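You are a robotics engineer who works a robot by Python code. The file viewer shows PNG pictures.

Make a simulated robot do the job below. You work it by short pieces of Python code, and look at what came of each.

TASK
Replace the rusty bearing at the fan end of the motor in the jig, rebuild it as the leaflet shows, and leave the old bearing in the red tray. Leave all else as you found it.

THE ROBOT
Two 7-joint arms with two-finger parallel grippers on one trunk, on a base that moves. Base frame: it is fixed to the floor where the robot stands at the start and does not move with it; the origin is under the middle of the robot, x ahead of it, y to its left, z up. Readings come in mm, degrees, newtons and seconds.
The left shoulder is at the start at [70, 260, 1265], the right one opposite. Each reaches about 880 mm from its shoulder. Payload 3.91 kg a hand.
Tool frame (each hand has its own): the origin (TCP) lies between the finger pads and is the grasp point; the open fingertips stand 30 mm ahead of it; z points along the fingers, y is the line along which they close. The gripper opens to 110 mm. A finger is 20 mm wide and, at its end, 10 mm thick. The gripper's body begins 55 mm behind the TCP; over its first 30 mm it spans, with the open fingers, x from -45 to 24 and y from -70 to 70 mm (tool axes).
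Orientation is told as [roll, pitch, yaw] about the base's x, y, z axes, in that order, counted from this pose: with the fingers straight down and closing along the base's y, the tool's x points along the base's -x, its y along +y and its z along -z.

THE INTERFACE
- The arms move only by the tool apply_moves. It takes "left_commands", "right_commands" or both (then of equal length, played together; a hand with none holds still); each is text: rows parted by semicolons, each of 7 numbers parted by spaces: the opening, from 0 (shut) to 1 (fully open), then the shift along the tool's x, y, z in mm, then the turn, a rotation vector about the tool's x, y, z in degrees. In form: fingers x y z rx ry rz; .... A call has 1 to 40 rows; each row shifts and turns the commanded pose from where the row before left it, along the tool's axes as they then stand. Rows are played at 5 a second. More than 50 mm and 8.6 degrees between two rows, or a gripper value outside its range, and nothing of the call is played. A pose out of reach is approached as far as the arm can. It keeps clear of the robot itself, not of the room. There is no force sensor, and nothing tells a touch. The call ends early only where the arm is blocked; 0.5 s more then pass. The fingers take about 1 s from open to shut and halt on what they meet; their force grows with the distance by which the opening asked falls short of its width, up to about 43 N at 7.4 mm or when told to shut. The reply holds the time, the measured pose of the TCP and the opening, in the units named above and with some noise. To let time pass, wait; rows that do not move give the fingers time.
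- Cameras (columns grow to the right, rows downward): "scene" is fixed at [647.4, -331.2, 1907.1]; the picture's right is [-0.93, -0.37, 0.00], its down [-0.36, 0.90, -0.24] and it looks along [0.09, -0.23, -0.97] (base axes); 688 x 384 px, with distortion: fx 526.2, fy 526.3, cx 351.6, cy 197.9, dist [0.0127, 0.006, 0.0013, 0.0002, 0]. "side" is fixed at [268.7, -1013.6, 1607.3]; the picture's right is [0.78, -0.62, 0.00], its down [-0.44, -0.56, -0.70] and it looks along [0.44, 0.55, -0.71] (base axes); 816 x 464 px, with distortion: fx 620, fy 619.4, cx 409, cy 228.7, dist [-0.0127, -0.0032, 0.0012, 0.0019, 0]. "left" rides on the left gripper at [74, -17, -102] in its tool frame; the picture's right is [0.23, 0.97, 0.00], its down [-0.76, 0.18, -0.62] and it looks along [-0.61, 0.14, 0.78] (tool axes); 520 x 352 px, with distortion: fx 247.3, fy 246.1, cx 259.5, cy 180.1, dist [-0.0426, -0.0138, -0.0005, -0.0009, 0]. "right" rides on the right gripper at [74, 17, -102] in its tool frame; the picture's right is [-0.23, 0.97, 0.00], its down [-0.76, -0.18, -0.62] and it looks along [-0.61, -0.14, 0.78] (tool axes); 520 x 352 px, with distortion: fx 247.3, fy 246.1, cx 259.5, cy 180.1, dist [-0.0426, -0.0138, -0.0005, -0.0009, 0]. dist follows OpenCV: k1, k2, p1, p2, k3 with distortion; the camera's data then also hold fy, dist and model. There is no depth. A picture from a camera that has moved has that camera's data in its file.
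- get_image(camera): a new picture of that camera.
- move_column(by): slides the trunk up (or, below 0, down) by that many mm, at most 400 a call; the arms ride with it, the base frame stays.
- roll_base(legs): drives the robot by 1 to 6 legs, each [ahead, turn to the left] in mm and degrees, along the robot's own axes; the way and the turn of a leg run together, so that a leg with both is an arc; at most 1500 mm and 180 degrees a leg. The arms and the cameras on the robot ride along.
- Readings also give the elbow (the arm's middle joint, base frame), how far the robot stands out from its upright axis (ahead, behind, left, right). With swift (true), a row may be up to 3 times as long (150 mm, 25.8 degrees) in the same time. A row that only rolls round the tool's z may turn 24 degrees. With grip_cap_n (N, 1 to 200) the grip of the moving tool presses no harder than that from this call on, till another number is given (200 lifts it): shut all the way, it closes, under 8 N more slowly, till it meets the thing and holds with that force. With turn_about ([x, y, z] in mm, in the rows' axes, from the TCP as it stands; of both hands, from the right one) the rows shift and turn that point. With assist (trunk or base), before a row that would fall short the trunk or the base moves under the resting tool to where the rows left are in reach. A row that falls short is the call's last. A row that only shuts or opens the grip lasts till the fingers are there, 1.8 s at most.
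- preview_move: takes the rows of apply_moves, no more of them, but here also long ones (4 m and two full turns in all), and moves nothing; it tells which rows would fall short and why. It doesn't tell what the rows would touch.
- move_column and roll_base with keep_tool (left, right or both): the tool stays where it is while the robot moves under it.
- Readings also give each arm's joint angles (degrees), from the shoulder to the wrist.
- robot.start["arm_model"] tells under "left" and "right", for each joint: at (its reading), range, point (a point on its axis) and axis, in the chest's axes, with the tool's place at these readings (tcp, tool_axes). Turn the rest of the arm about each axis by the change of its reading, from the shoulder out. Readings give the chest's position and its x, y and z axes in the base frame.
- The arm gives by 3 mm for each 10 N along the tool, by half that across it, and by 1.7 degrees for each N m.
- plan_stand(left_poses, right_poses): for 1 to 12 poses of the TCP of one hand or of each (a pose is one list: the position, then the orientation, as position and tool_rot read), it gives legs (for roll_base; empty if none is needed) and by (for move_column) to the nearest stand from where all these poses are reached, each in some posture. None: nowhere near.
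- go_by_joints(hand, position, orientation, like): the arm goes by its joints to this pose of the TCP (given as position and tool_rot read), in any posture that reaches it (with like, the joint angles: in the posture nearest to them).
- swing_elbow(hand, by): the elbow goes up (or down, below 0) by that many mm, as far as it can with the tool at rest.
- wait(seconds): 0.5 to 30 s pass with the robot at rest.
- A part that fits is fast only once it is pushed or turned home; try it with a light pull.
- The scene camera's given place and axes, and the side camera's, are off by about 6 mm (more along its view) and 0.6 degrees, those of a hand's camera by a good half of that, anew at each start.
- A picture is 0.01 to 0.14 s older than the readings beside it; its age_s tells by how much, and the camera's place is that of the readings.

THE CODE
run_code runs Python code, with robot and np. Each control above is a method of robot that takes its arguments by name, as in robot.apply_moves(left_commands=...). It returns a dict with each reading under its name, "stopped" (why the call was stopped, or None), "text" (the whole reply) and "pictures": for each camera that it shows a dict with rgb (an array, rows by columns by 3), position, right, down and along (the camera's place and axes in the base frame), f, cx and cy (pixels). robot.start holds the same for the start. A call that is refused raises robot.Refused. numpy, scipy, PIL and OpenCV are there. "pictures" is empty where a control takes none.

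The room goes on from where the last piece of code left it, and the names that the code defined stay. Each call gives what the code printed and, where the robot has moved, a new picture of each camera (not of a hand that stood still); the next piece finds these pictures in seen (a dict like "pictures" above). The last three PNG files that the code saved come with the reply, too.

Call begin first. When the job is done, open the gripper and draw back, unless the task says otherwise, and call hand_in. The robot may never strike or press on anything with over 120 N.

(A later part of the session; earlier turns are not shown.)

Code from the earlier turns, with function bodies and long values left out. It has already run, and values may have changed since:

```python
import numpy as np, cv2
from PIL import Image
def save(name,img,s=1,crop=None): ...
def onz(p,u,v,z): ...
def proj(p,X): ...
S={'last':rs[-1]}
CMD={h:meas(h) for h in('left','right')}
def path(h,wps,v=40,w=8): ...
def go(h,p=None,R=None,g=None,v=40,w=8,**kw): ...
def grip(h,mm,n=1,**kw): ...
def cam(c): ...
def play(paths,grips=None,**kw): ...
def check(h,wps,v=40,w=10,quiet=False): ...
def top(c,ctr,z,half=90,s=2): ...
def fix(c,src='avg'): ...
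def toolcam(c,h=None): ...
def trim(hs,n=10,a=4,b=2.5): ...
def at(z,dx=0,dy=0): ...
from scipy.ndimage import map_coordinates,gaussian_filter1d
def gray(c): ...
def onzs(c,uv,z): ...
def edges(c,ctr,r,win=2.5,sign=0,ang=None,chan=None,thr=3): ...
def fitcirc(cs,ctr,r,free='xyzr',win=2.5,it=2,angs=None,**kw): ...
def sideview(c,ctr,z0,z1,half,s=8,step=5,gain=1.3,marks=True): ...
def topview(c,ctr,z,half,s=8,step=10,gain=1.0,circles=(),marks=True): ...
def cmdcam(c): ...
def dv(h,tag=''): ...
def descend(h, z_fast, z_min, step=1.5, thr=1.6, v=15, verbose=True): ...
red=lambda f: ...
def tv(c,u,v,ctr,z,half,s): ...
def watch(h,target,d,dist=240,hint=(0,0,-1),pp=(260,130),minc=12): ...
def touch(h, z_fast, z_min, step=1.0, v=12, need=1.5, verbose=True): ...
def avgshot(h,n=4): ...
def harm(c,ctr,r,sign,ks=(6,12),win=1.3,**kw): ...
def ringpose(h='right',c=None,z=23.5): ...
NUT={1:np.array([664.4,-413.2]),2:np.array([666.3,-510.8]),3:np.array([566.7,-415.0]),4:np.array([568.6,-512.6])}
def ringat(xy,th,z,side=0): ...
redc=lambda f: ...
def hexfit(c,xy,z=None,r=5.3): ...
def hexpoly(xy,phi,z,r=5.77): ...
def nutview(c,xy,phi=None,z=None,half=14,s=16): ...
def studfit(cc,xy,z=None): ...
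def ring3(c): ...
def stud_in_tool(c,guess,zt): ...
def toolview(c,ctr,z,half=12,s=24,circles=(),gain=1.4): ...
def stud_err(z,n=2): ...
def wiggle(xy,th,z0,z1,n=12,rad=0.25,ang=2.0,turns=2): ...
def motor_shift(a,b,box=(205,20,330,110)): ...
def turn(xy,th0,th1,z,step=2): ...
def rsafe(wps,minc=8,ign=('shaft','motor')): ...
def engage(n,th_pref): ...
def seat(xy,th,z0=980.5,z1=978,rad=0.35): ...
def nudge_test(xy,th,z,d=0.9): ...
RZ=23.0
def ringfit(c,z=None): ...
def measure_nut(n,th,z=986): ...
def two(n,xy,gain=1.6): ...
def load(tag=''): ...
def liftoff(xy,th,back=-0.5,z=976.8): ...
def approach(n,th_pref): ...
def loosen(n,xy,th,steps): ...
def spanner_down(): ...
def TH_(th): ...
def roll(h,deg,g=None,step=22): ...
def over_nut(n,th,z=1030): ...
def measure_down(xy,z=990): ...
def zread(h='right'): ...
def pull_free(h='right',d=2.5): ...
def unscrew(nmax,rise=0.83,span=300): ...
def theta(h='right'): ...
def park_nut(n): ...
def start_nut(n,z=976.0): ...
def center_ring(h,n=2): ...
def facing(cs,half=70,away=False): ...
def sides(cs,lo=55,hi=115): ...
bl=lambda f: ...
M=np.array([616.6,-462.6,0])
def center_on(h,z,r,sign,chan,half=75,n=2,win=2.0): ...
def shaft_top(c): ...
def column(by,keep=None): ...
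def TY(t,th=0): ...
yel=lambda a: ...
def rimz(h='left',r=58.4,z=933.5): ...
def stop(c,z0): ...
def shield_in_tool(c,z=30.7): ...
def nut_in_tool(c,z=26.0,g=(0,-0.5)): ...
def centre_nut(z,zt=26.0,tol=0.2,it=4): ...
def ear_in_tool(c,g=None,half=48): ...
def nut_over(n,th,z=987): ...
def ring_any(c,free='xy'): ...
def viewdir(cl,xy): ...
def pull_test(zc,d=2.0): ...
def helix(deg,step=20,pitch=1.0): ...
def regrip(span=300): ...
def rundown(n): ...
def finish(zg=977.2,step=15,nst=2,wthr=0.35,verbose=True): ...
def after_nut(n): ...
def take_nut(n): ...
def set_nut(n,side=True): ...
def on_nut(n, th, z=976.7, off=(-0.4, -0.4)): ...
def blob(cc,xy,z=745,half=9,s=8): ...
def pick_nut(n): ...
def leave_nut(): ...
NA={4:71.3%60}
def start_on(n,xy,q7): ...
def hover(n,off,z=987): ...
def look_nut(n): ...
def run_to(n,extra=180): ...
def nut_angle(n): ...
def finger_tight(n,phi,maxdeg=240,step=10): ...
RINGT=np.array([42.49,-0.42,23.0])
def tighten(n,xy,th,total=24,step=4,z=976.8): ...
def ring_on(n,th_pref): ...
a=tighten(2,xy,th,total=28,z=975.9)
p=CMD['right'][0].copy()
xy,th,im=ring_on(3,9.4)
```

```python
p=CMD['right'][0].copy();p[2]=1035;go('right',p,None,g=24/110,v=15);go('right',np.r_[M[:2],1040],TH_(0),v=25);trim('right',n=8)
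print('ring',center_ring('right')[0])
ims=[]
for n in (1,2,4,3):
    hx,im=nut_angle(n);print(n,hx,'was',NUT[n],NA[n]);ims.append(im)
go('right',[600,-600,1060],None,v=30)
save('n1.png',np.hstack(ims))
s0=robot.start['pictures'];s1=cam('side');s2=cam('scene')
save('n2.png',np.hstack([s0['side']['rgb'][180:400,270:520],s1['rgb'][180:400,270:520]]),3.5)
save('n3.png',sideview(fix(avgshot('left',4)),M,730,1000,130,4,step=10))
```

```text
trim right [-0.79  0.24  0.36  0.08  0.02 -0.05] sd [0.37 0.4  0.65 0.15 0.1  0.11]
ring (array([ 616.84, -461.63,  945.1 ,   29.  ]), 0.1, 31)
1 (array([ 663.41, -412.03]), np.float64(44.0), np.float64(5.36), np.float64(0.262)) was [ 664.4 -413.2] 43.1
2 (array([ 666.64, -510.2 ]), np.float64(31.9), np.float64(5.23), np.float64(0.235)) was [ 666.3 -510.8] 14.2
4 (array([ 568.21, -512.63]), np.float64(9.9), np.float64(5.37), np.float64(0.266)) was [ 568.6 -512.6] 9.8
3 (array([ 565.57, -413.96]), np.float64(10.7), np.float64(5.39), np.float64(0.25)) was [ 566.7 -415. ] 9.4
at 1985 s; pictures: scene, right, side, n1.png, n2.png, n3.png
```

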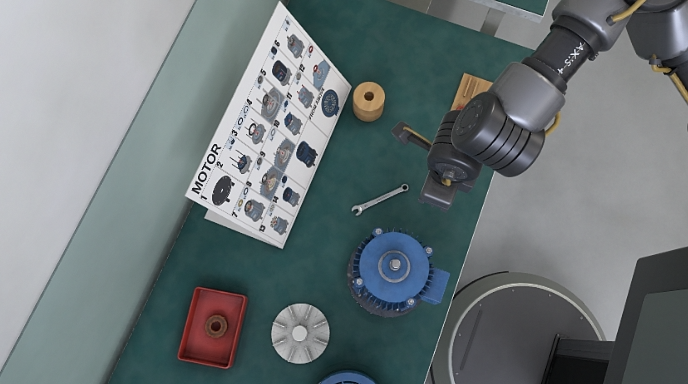

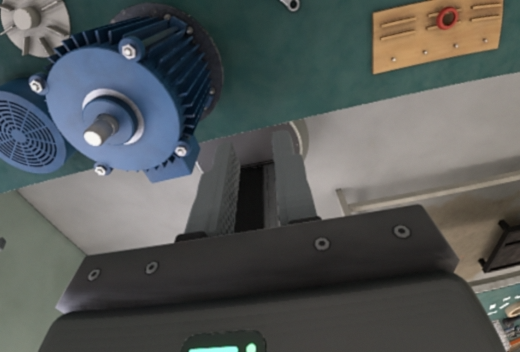

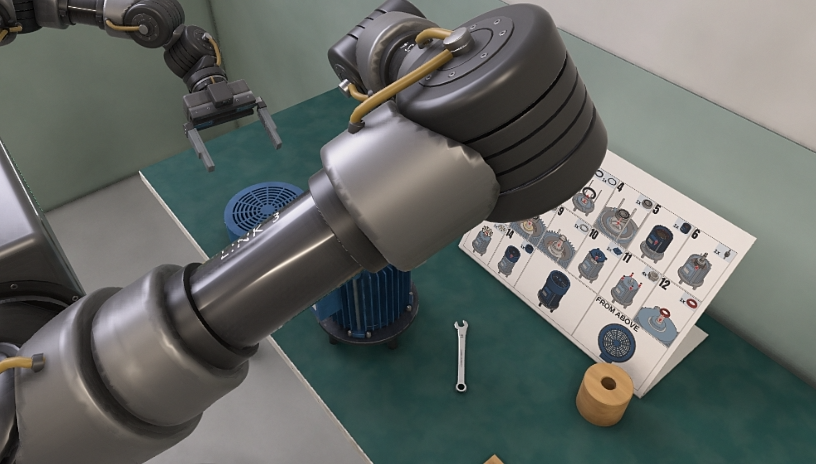

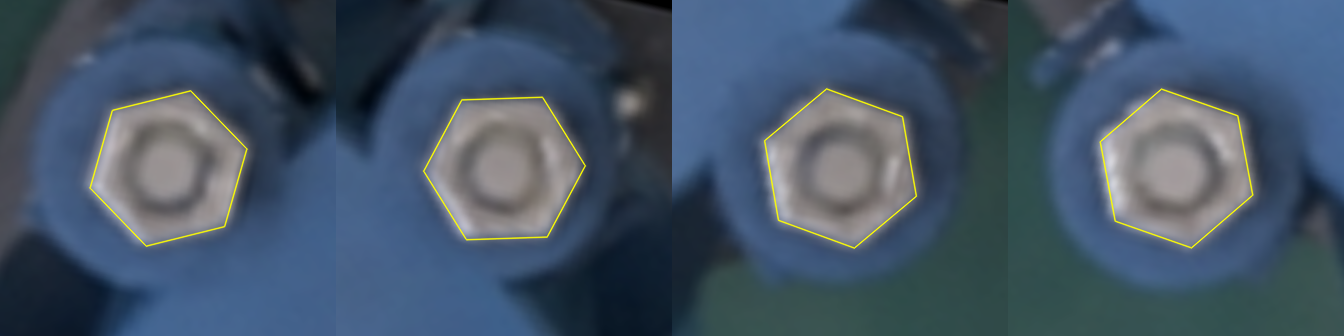

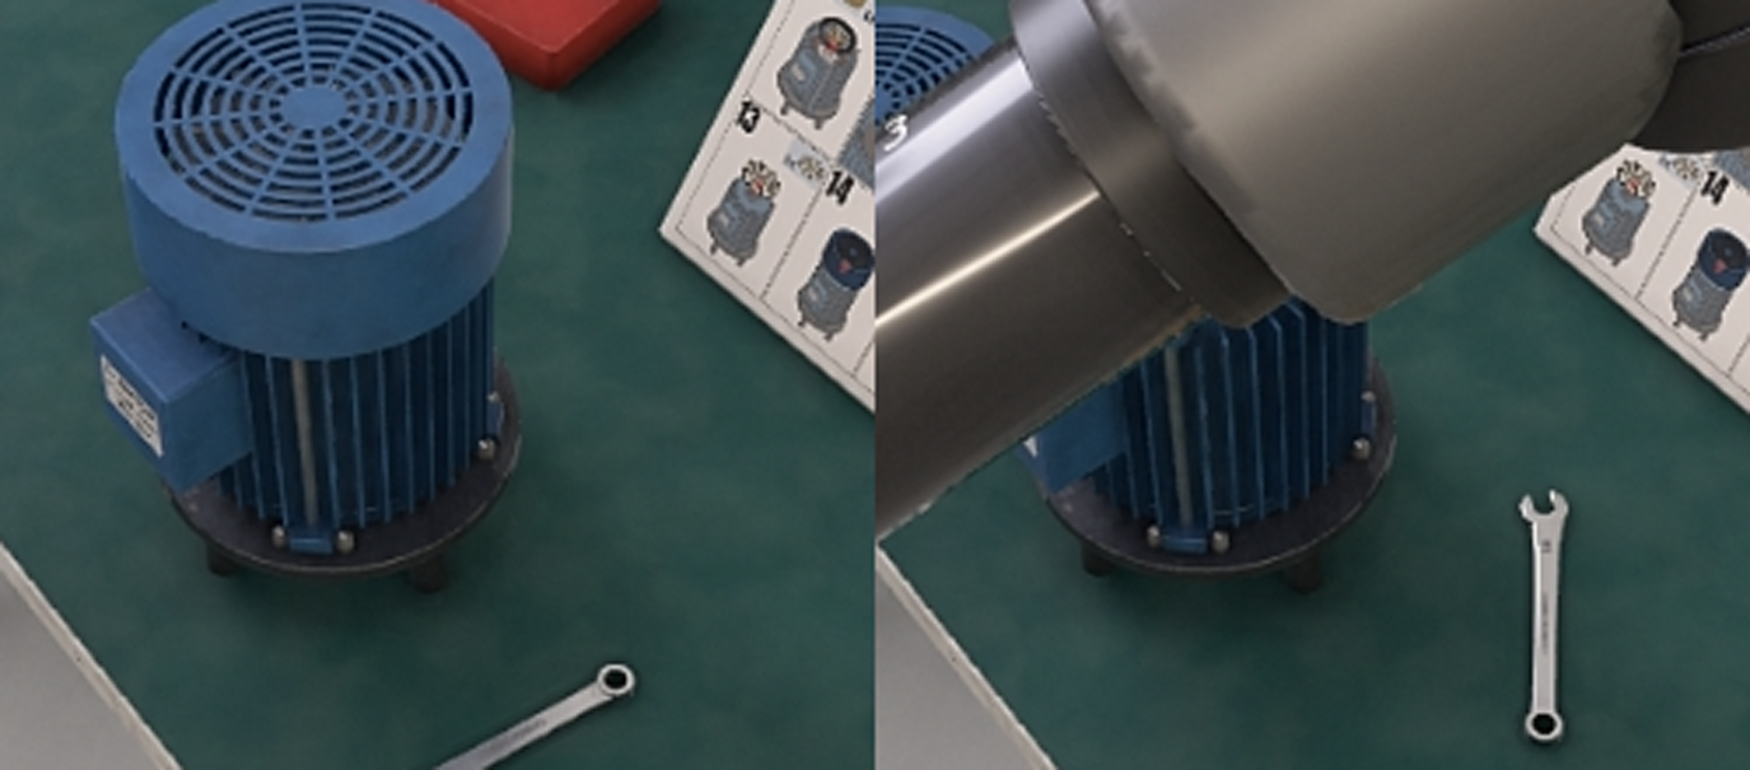

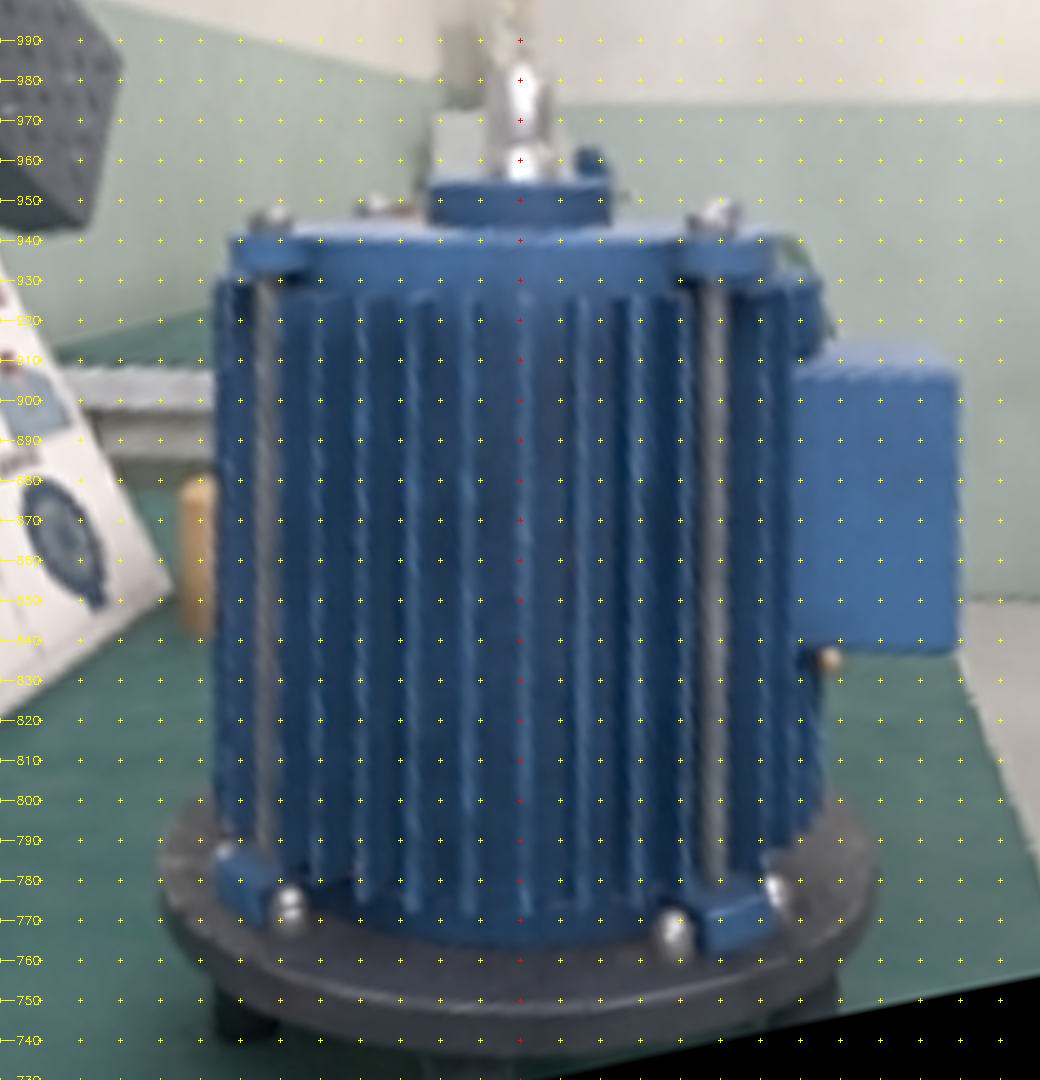

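```python
print(onz(s2,405,187,745),onz(s2,355,212,745))
ctr=(onz(s2,405,187,745)+onz(s2,355,212,745))/2
R=TH_(0);p=np.r_[ctr[:2],0]-R@np.array([45,12,0]);p[2]=880
wps=[(np.r_[p[0],p[1]-20,1040],R),(p,R)];check('right',wps);rsafe(wps);play({'right':path('right',wps,v=25)})
c=avgshot('right',4);cc=cmdcam(c);SPF=c
save('n4.png',topview(cc,ctr,745,80,6,gain=1.3))
Image.open('spanner.png').save('n5.png')
a=top(s0['scene'],[585,-626],745,80,5);b=top(s2,ctr,745,80,5);save('n6.png',np.hstack([a,b]))
```

```text
[ 651.5002885  -671.28498353  745.        ] [ 736.15265794 -574.42277661  745.        ]
right end [ 649. -611.  880.] [  0.   0. 180.] ikerr 0.0 margin 16 q [  96.   21. -115.   96.  -67.    3.  -15.] {'motor': -7, 'tbox': 84, 'block': 205, 'tray': 336, 'cowl': 317, 'fan': 270, 'shaft': 49, 'board': 177, 'table': 109, 'leaf': 198}
at 1988 s; pictures: scene, right, side, n4.png, n5.png, n6.png
```

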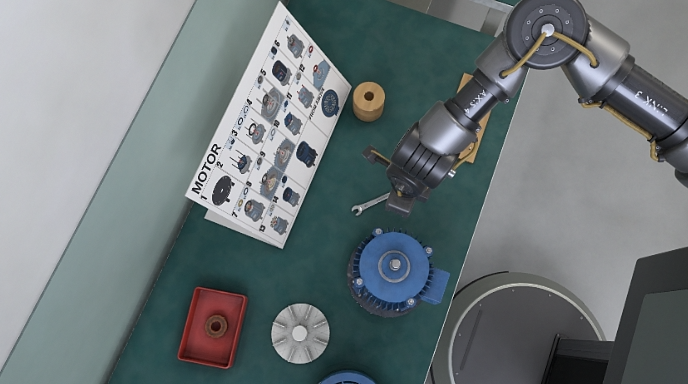

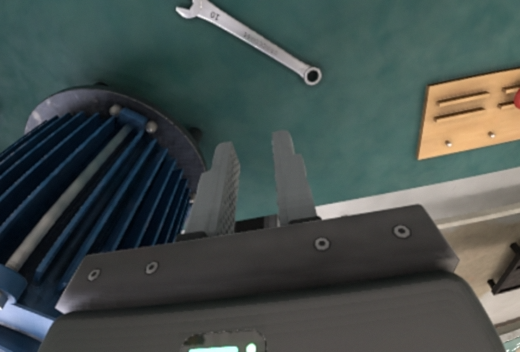

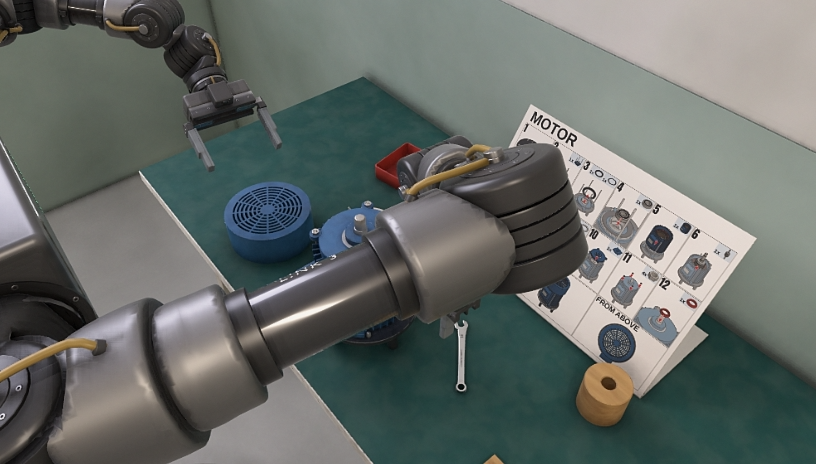

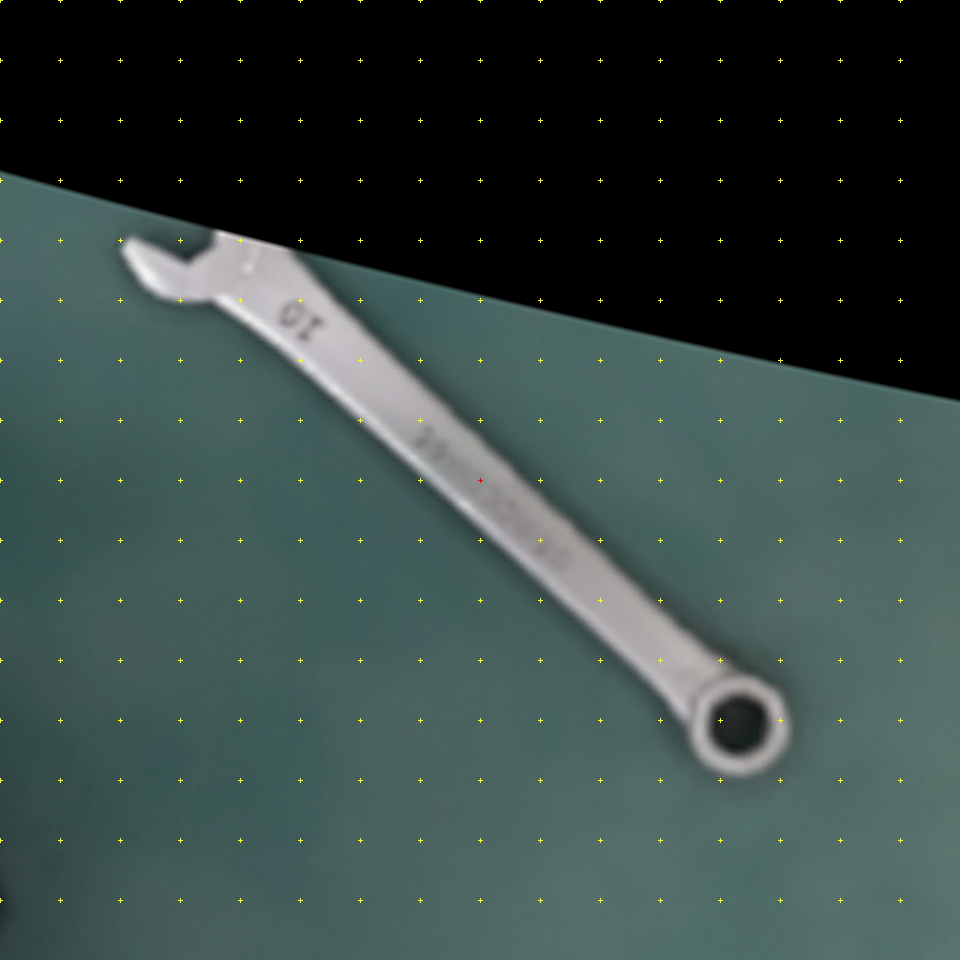

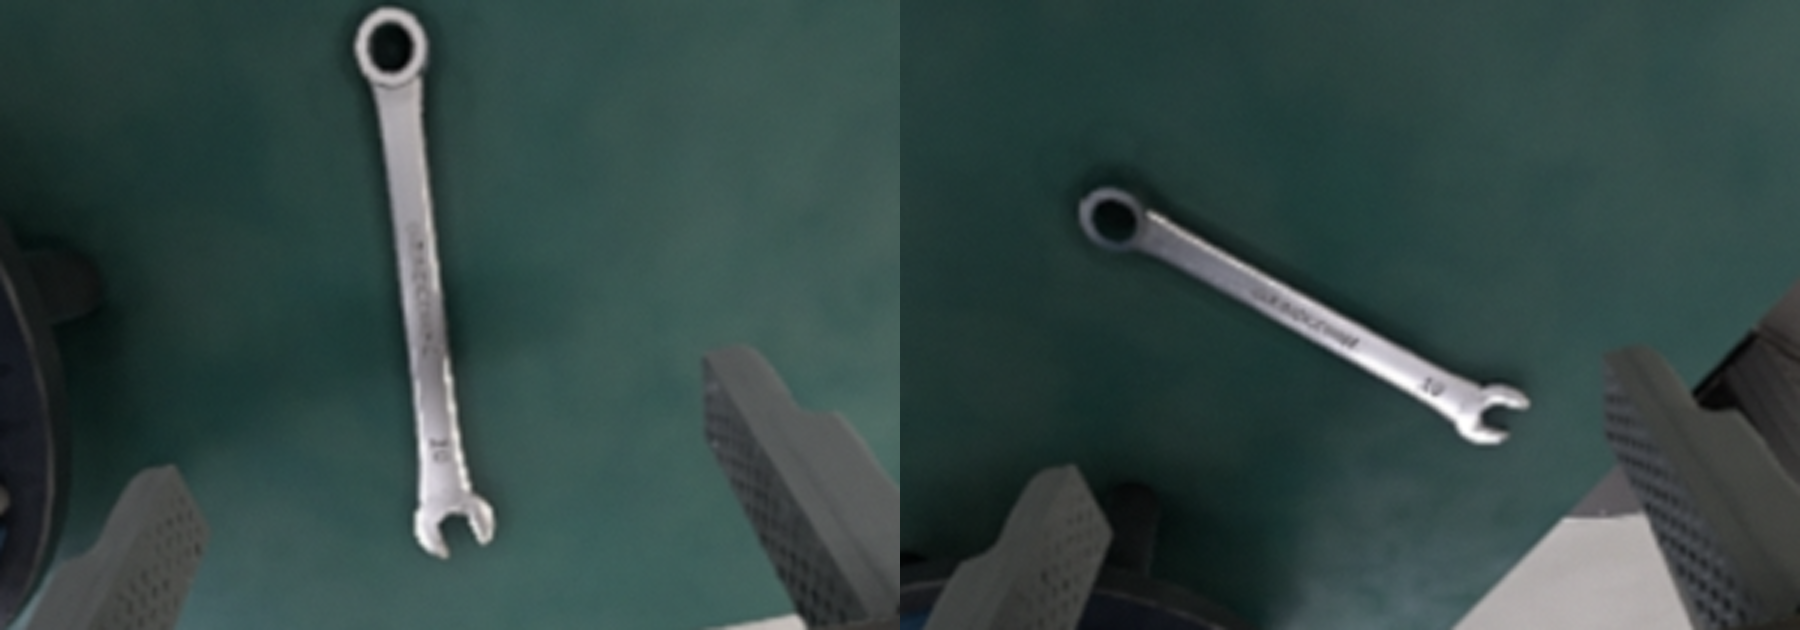

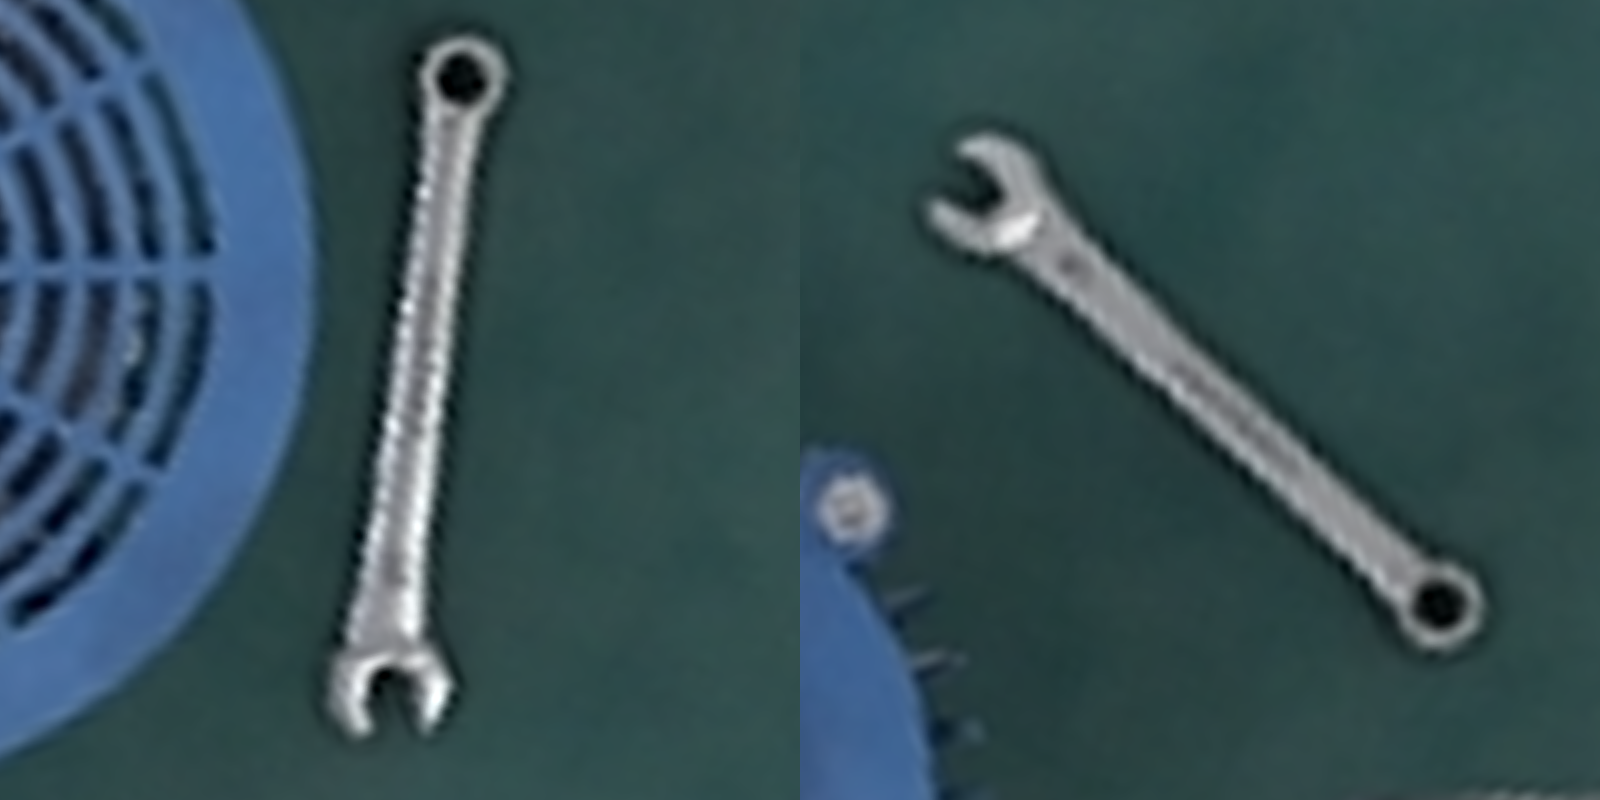

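```python
f=fitcirc(cc,[653.2,-665.9,747],5.45,'xy',sign=1,win=2,chan=redc);print(f)
def shank_dir(cc,ring,th):
    g=redc(cc['rgb'].astype('f4'));u=-np.array([np.cos(np.radians(th)),np.sin(np.radians(th))]);v=np.array([-u[1],u[0]]);ds=np.arange(-10,10,0.1);P=[]
    for s_ in np.arange(14,80,3):
        X=np.c_[ring[:2]+u*s_+np.outer(ds,v),np.full(len(ds),744.5)];uv=proj(cc,X);pr=map_coordinates(g,[uv[:,1],uv[:,0]],order=1)
        m=pr>pr.min()+0.35*(np.median(pr[80:120])-pr.min());i=np.nonzero(m)[0];P.append((s_,(ds[i[0]]+ds[i[-1]])/2))
    P=np.array(P);k=np.polyfit(P[:,0],P[:,1],1);return th+np.degrees(np.arctan(k[0])),k
thS,k=shank_dir(cc,f[0],-133.4);print(thS,k)
RINGT=np.array([42.6,-0.45,23.0])
p,R=ringat(f[0][:2],thS,880)
go('right',[670,-650,880],None,v=15);roll('right',thS)
wps=[(p,None),(np.r_[p[:2],790],None)];check('right',wps);rsafe(wps,ign=());play({'right':path('right',wps,v=15)})
c=avgshot('right',3);cc=cmdcam(c);f=fitcirc(cc,f[0][:3],5.45,'xy',sign=1,win=2,chan=redc);print(f)
save('n7.png',toolview(c,[20,0],45,half=40,s=10))
```

```text
(array([ 653.74, -665.63,  747.  ,    5.45]), 0.18, 60)
-132.73627000217277 [0.01158479 0.1842556 ]
right end [ 682. -634.  790.] [ 0.  0. 47.] ikerr 0.0 margin 15 q [  81.   20. -109.   76.  -67.   -4.  100.] {'motor': 23, 'tbox': 117, 'block': 124, 'tray': 313, 'cowl': 313, 'fan': 247, 'shaft': 79, 'board': 142, 'table': 19, 'leaf': 139}
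(array([ 653.51, -666.07,  747.  ,    5.45]), 0.09, 60)
at 1994 s; pictures: scene, right, side, n7.png
```

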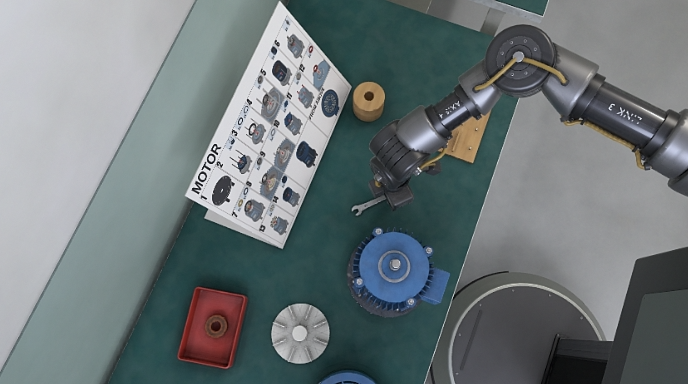

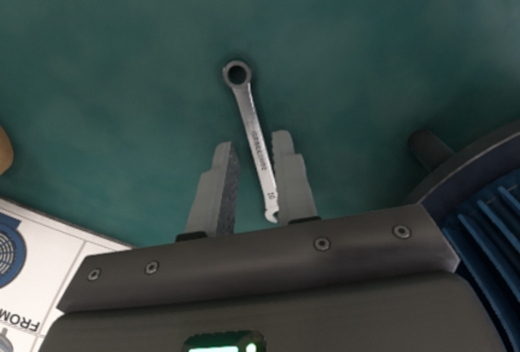

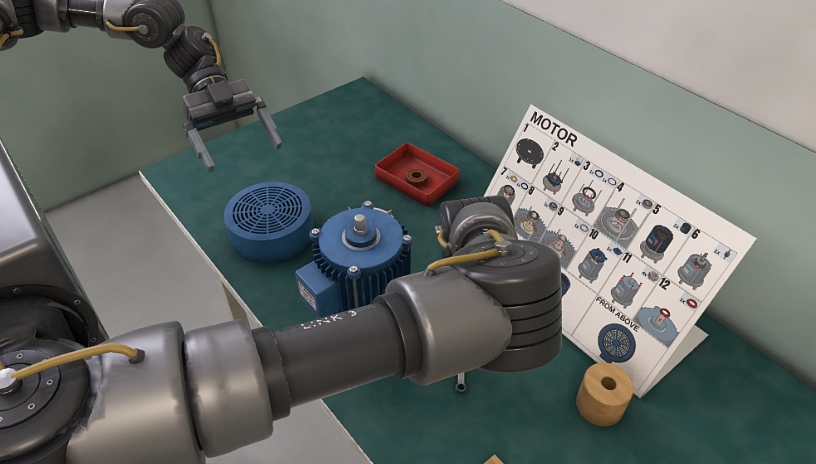

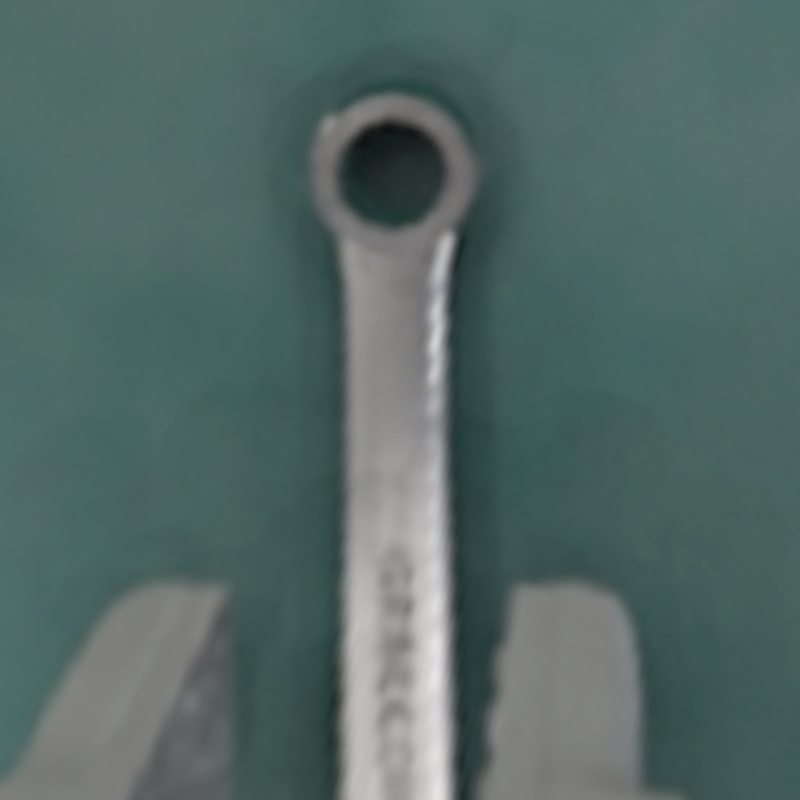

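```python
ps,R=ringat(f[0][:2],thS,0)
go('right',ps+[0,0,778],None,v=6)
zc,hit=touch('right',773,766,step=0.7,v=4);print(zc,hit);assert hit
go('right',ps+[0,0,zc+0.2],None,v=2);grip('right',0,1);dv('right');assert 9.4<S['last']['right_width']<10.4
go('right',ps+[0,0,800],None,v=8)
c=avgshot('right',4);rf=ringfit(c);print(rf);RINGT[:2]=rf[:2]
wps=[(np.array([690,-650,860.]),None),(np.array([690,-650,1035.]),None)];rsafe(wps,ign=());play({'right':path('right',wps,v=25)})
roll('right',-theta(),step=10)
go('right',[560,-500,1035],None,v=25);trim('right',n=10,b=1.5)
assert 9.4<S['last']['right_width']<10.4
xy,th,im=ring_on(3,10);save('o1.png',im)
```

```text
touch [(773.0, 773.1), (772.3, 773.1), (771.6, 771.4), (770.9, 771.4), (770.2, 771.3), (769.5, 770.0), (768.8, 770.1), (768.1, 770.1), (767.4, 770.0)] True
769.8499999999998 True
 cmd [ 682.1 -634.5  770. ] dev [0.2 0.5 0.2] [-0.1  0.   0.2] w 10.2
[42.67 -0.57 23.  ]
trim right [-0.12  0.68  0.62 -0.05 -0.01  0.04] sd [0.88 0.6  0.84 0.13 0.13 0.15]
ring [42.6  -1.34 23.  ]
nut 3 (array([ 566.29, -414.65]), np.float64(10.1), np.float64(5.39), np.float64(0.28)) th 9.3
 cmd [ 524.4 -422.5  982. ] dev [ 0.1  0.2 -0.1] [-0.1  0.3  0.2] w 10.2
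after wiggle tool dev [ 0.9 -0.4 -1.2] rot [ 0.22 -0.39 -0.3 ] w 10.2
at 2026 s; pictures: scene, right, side, o1.png
```

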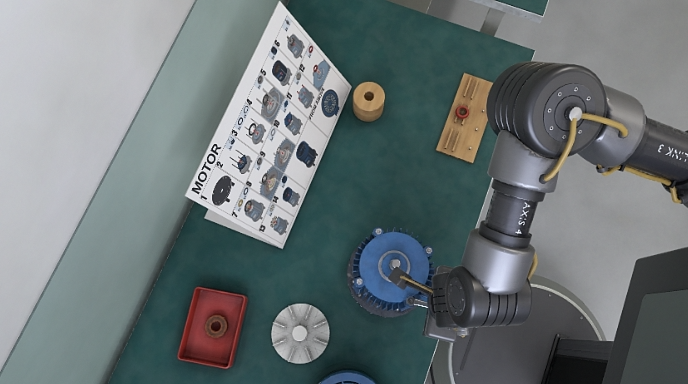

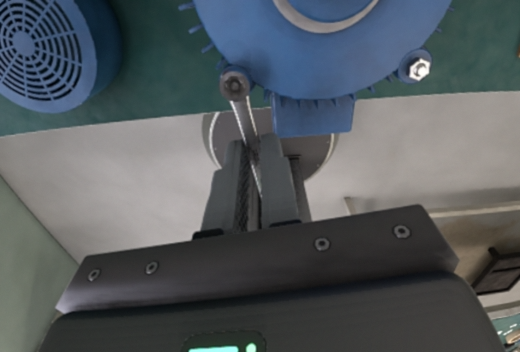

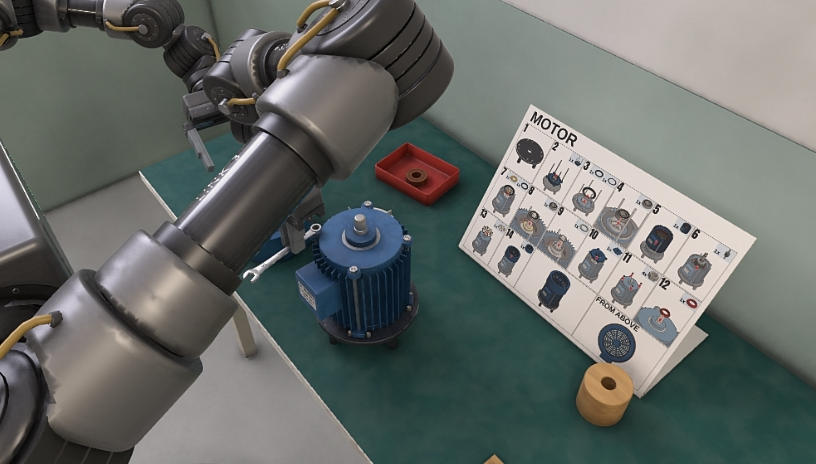

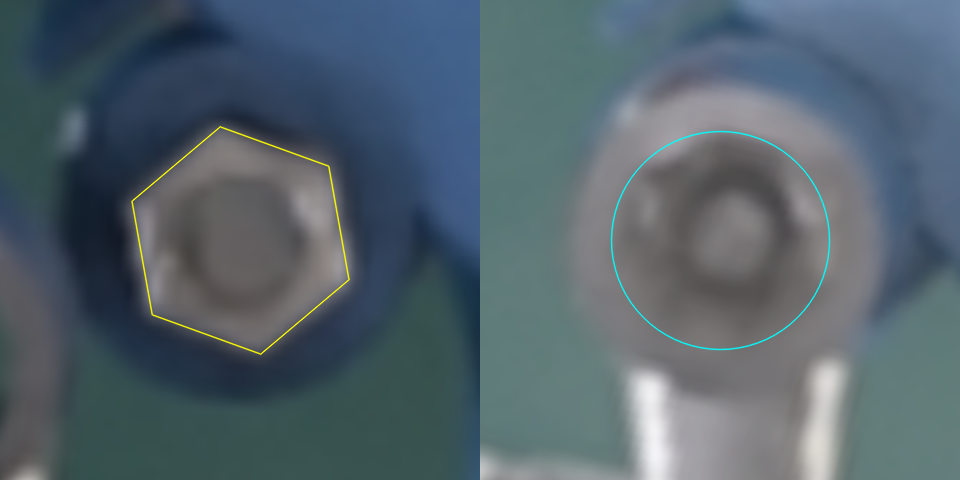

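```python
go('right',*ringat(xy,th,984),v=2);load('up');c1=avgshot('right',3)
RINGT[:2]=[42.65,-0.57]
go('right',*ringat(xy,th,986,side=-17),v=6);c=avgshot('right',4);print(ringfit(c),fitcirc(toolcam(c),np.r_[RINGT[:2],RZ],7.8,'xyr',sign=-1,win=1.2,chan=redc,angs=[np.r_[-120:121:4]]))
hx=hexfit(cmdcam(c),xy);print(hx);load('aside')
save('o2.png',np.hstack([toolview(k,RINGT,RZ,s=20,gain=1.6,circles=(5.45,7.8)) for k in (c1,c)]))
```

```text
up tool dev [ 0.9  0.  -0.5] rot [ 0.1   0.06 -0.18] w 10.2
[42.55 -0.68 23.  ] (array([42.39, -0.83, 23.  ,  7.9 ]), 0.09, 54)
(array([ 565.39, -413.8 ]), np.float64(9.3), np.float64(5.38), np.float64(0.301))
aside tool dev [ 0.3  0.  -0.8] rot [ 0.15  0.   -0.23] w 10.2
at 2029 s; pictures: scene, right, side, o2.png
```

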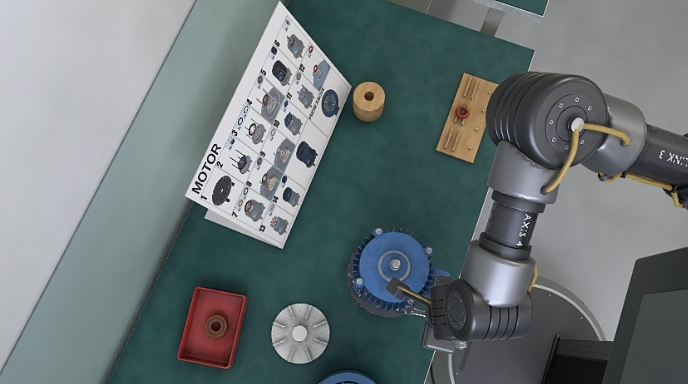

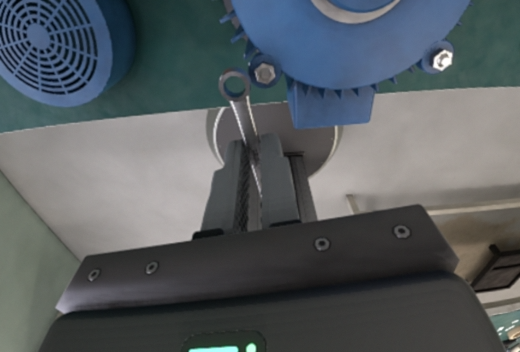

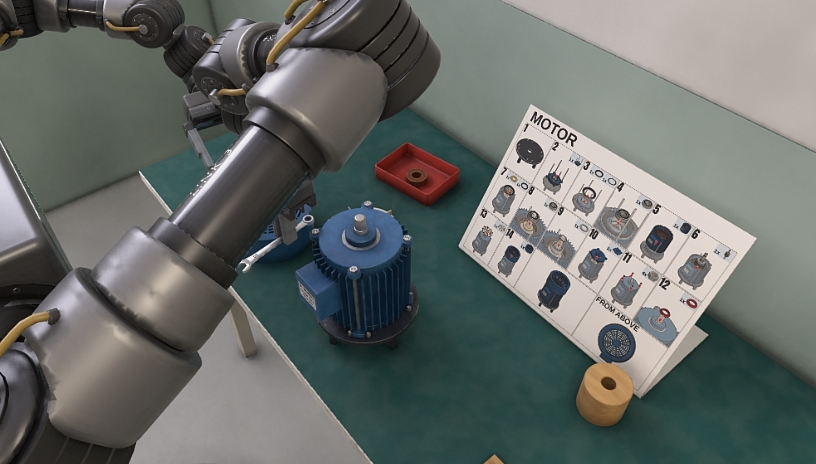

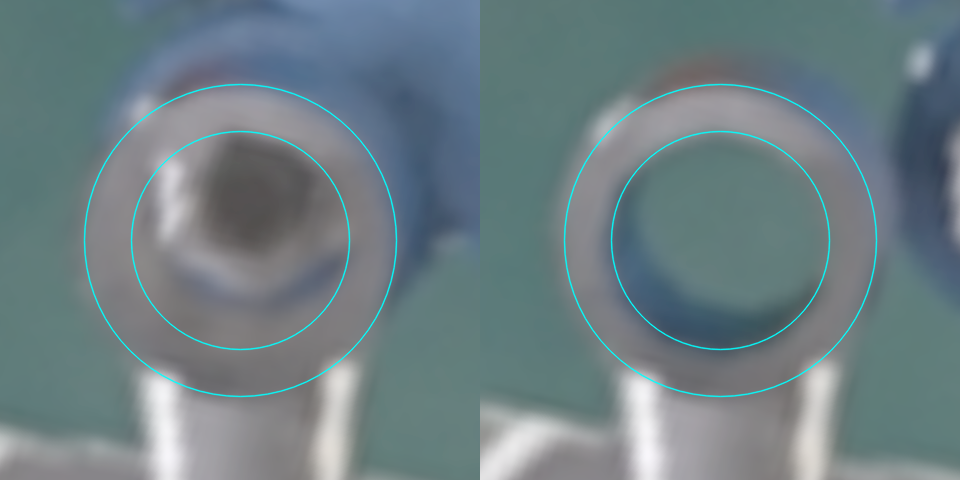

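```python
RINGT[:2]=[42.47,-0.75];xy=np.array([565.8,-413.9]);th=9.0
go('right',*ringat(xy,th,984.5),v=6);go('right',*ringat(xy,th,982),v=2);load('hover');c1=avgshot('right',4)
print(stud_in_tool(c1,RINGT,31.0))
wiggle(xy,th,980.5,977.8,rad=0.35);load('wiggle');c2=avgshot('right',4);print(stud_in_tool(c2,RINGT,26.8))
save('o3.png',np.hstack([toolview(k,RINGT,RZ,s=20,gain=1.6,circles=(5.45,7.8)) for k in (c1,c2)]))
```

```text
hover tool dev [ 0.9  0.1 -1.3] rot [0.11 0.06 0.09] w 10.2
(array([43.42, -0.27, 31.  ,  1.1 ]), 0.18, 29)
wiggle tool dev [-0.4  0.4 -1.8] rot [ 0.1  -0.08 -0.26] w 10.2
(array([42.59, -0.73, 26.8 ,  2.  ]), 0.01, 60)
at 2034 s; pictures: scene, right, side, o3.png
```

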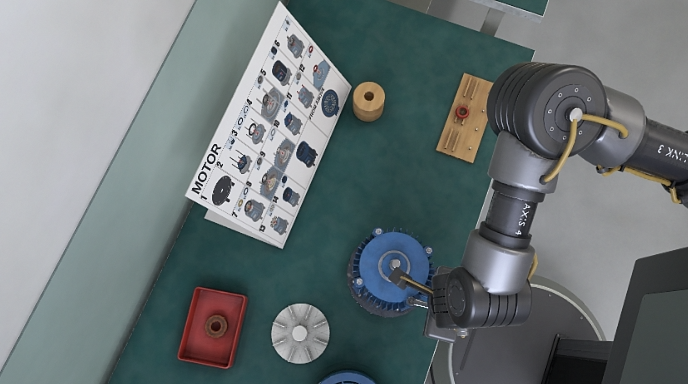

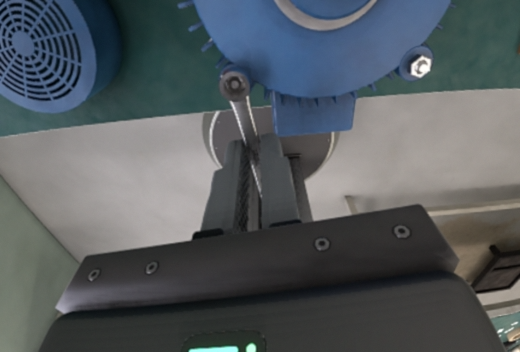

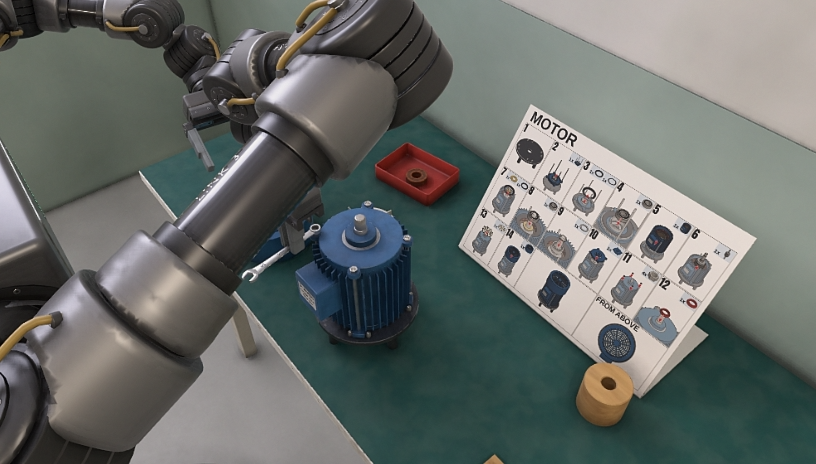

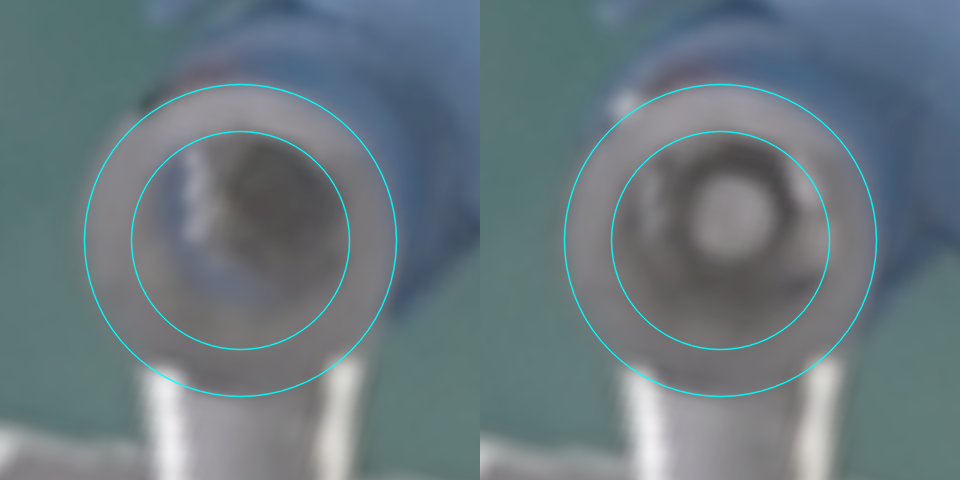

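```python
Z=976.2
go('right',*ringat(xy,th,Z),v=1);e0,r0=load('start');assert abs(r0[1])<0.45
E=[];th0=th
for k in range(10):
    turn(xy,th,th-4,Z);th-=4;et,r_=load(round(th,1));E.append(et)
    if abs(et[1])>2.5 or abs(r_[2]-r0[2])>1.0: break
cT=avgshot('right',3)
turn(xy,th,th+3.5,Z,1);th+=3.5;et,r_=load('eased')
print(np.mean(E,0))
save('o4.png',np.hstack([toolview(k,RINGT,RZ,s=20,gain=1.6,circles=(5.45,7.8)) for k in (cT,avgshot('right',3))]))
```

```text
start tool dev [-0.4 -0.4 -2.3] rot [ 0.16  0.03 -0.27] w 10.2
5.0 tool dev [-0.4 -0.2 -1.5] rot [ 0.17 -0.12 -0.02] w 10.2
1.0 tool dev [-0.6  0.7 -1.3] rot [0.14 0.07 0.29] w 10.2
-3.0 tool dev [-0.7  0.5 -1.4] rot [0.18 0.02 0.19] w 10.2
-7.0 tool dev [-0.2 -0.4 -1.5] rot [ 0.14  0.12 -0.08] w 10.2
-11.0 tool dev [ 0.1  0.7 -1.1] rot [0.06 0.22 0.22] w 10.2
-15.0 tool dev [-0.1  0.8 -1.1] rot [0.11 0.25 0.24] w 10.2
-19.0 tool dev [-0.1  0.6 -0.6] rot [-0.05  0.35  0.43] w 10.2
-23.0 tool dev [-0.  -0.6 -0.1] rot [0.04 0.09 0.26] w 10.2
-27.0 tool dev [ 0.1 -0.1 -0.2] rot [0.15 0.41 0.13] w 10.2
-31.0 tool dev [-0.1 -0.6 -0.4] rot [0.23 0.24 0.22] w 10.2
eased tool dev [ 0.4 -0.4 -1. ] rot [ 0.06  0.23 -0.24] w 10.2
[-0.21332287  0.14369263 -0.92011763]
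at 2045 s; pictures: scene, right, side, o4.png
```

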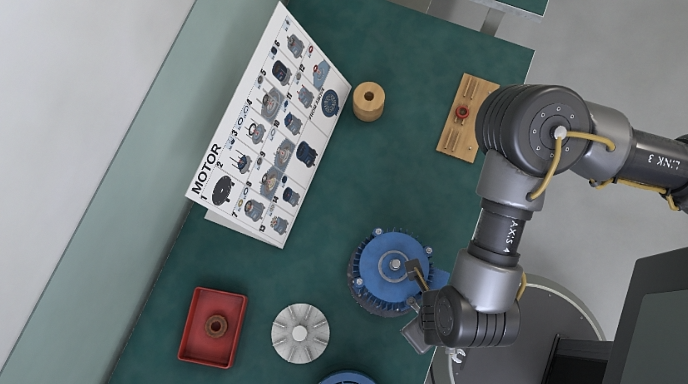

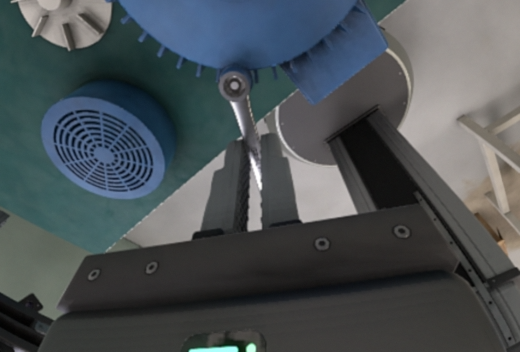

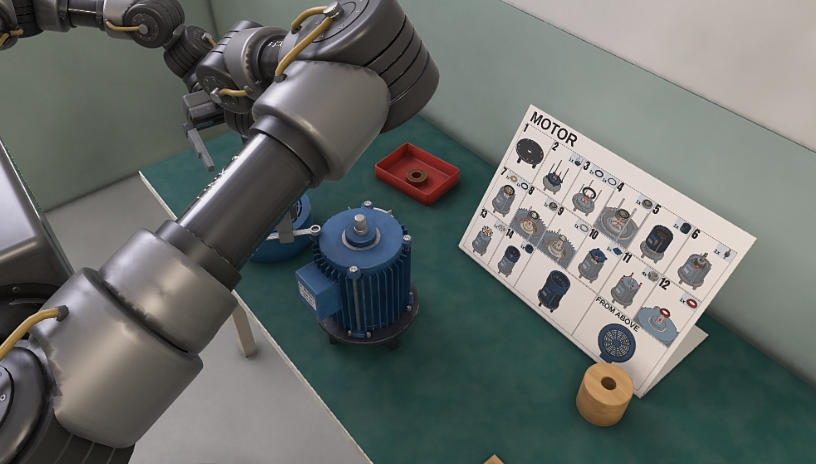

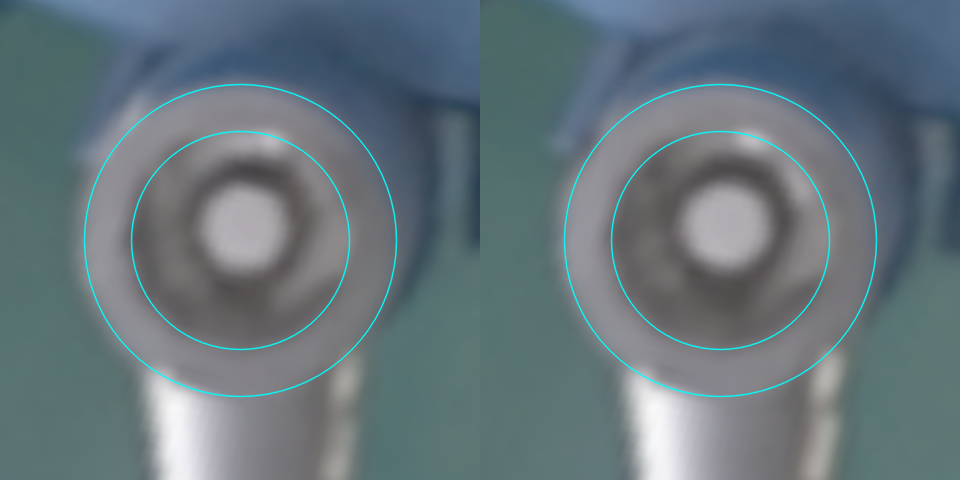

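```python
z=Z;ims=[]
for z1 in (978,980,982,984):
    wiggle(xy,th,z,z1,n=6,rad=0.15,ang=0.5);z=z1;et,r_=load(z1);c=avgshot('right',2);ims.append(toolview(c,RINGT,RZ,s=16,gain=1.6,circles=(5.45,7.8)))
    if abs(r_[1]-0.2)>0.5 or abs(r_[0])>0.6 or et[2]>0.8: print('caught');break
save('o5.png',np.hstack(ims))
```

```text
978 tool dev [ 0.4 -0.4 -1.3] rot [ 0.    0.2  -0.24] w 10.2
980 tool dev [-0.3  0.3 -1.6] rot [ 0.02  0.25 -0.29] w 10.2
982 tool dev [-0.1 -0.5 -1.2] rot [ 0.02  0.21 -0.29] w 10.2
984 tool dev [ 0.1 -1.  -0.7] rot [ 0.04  0.21 -0.28] w 10.2
at 2052 s; pictures: scene, right, side, o5.png
```

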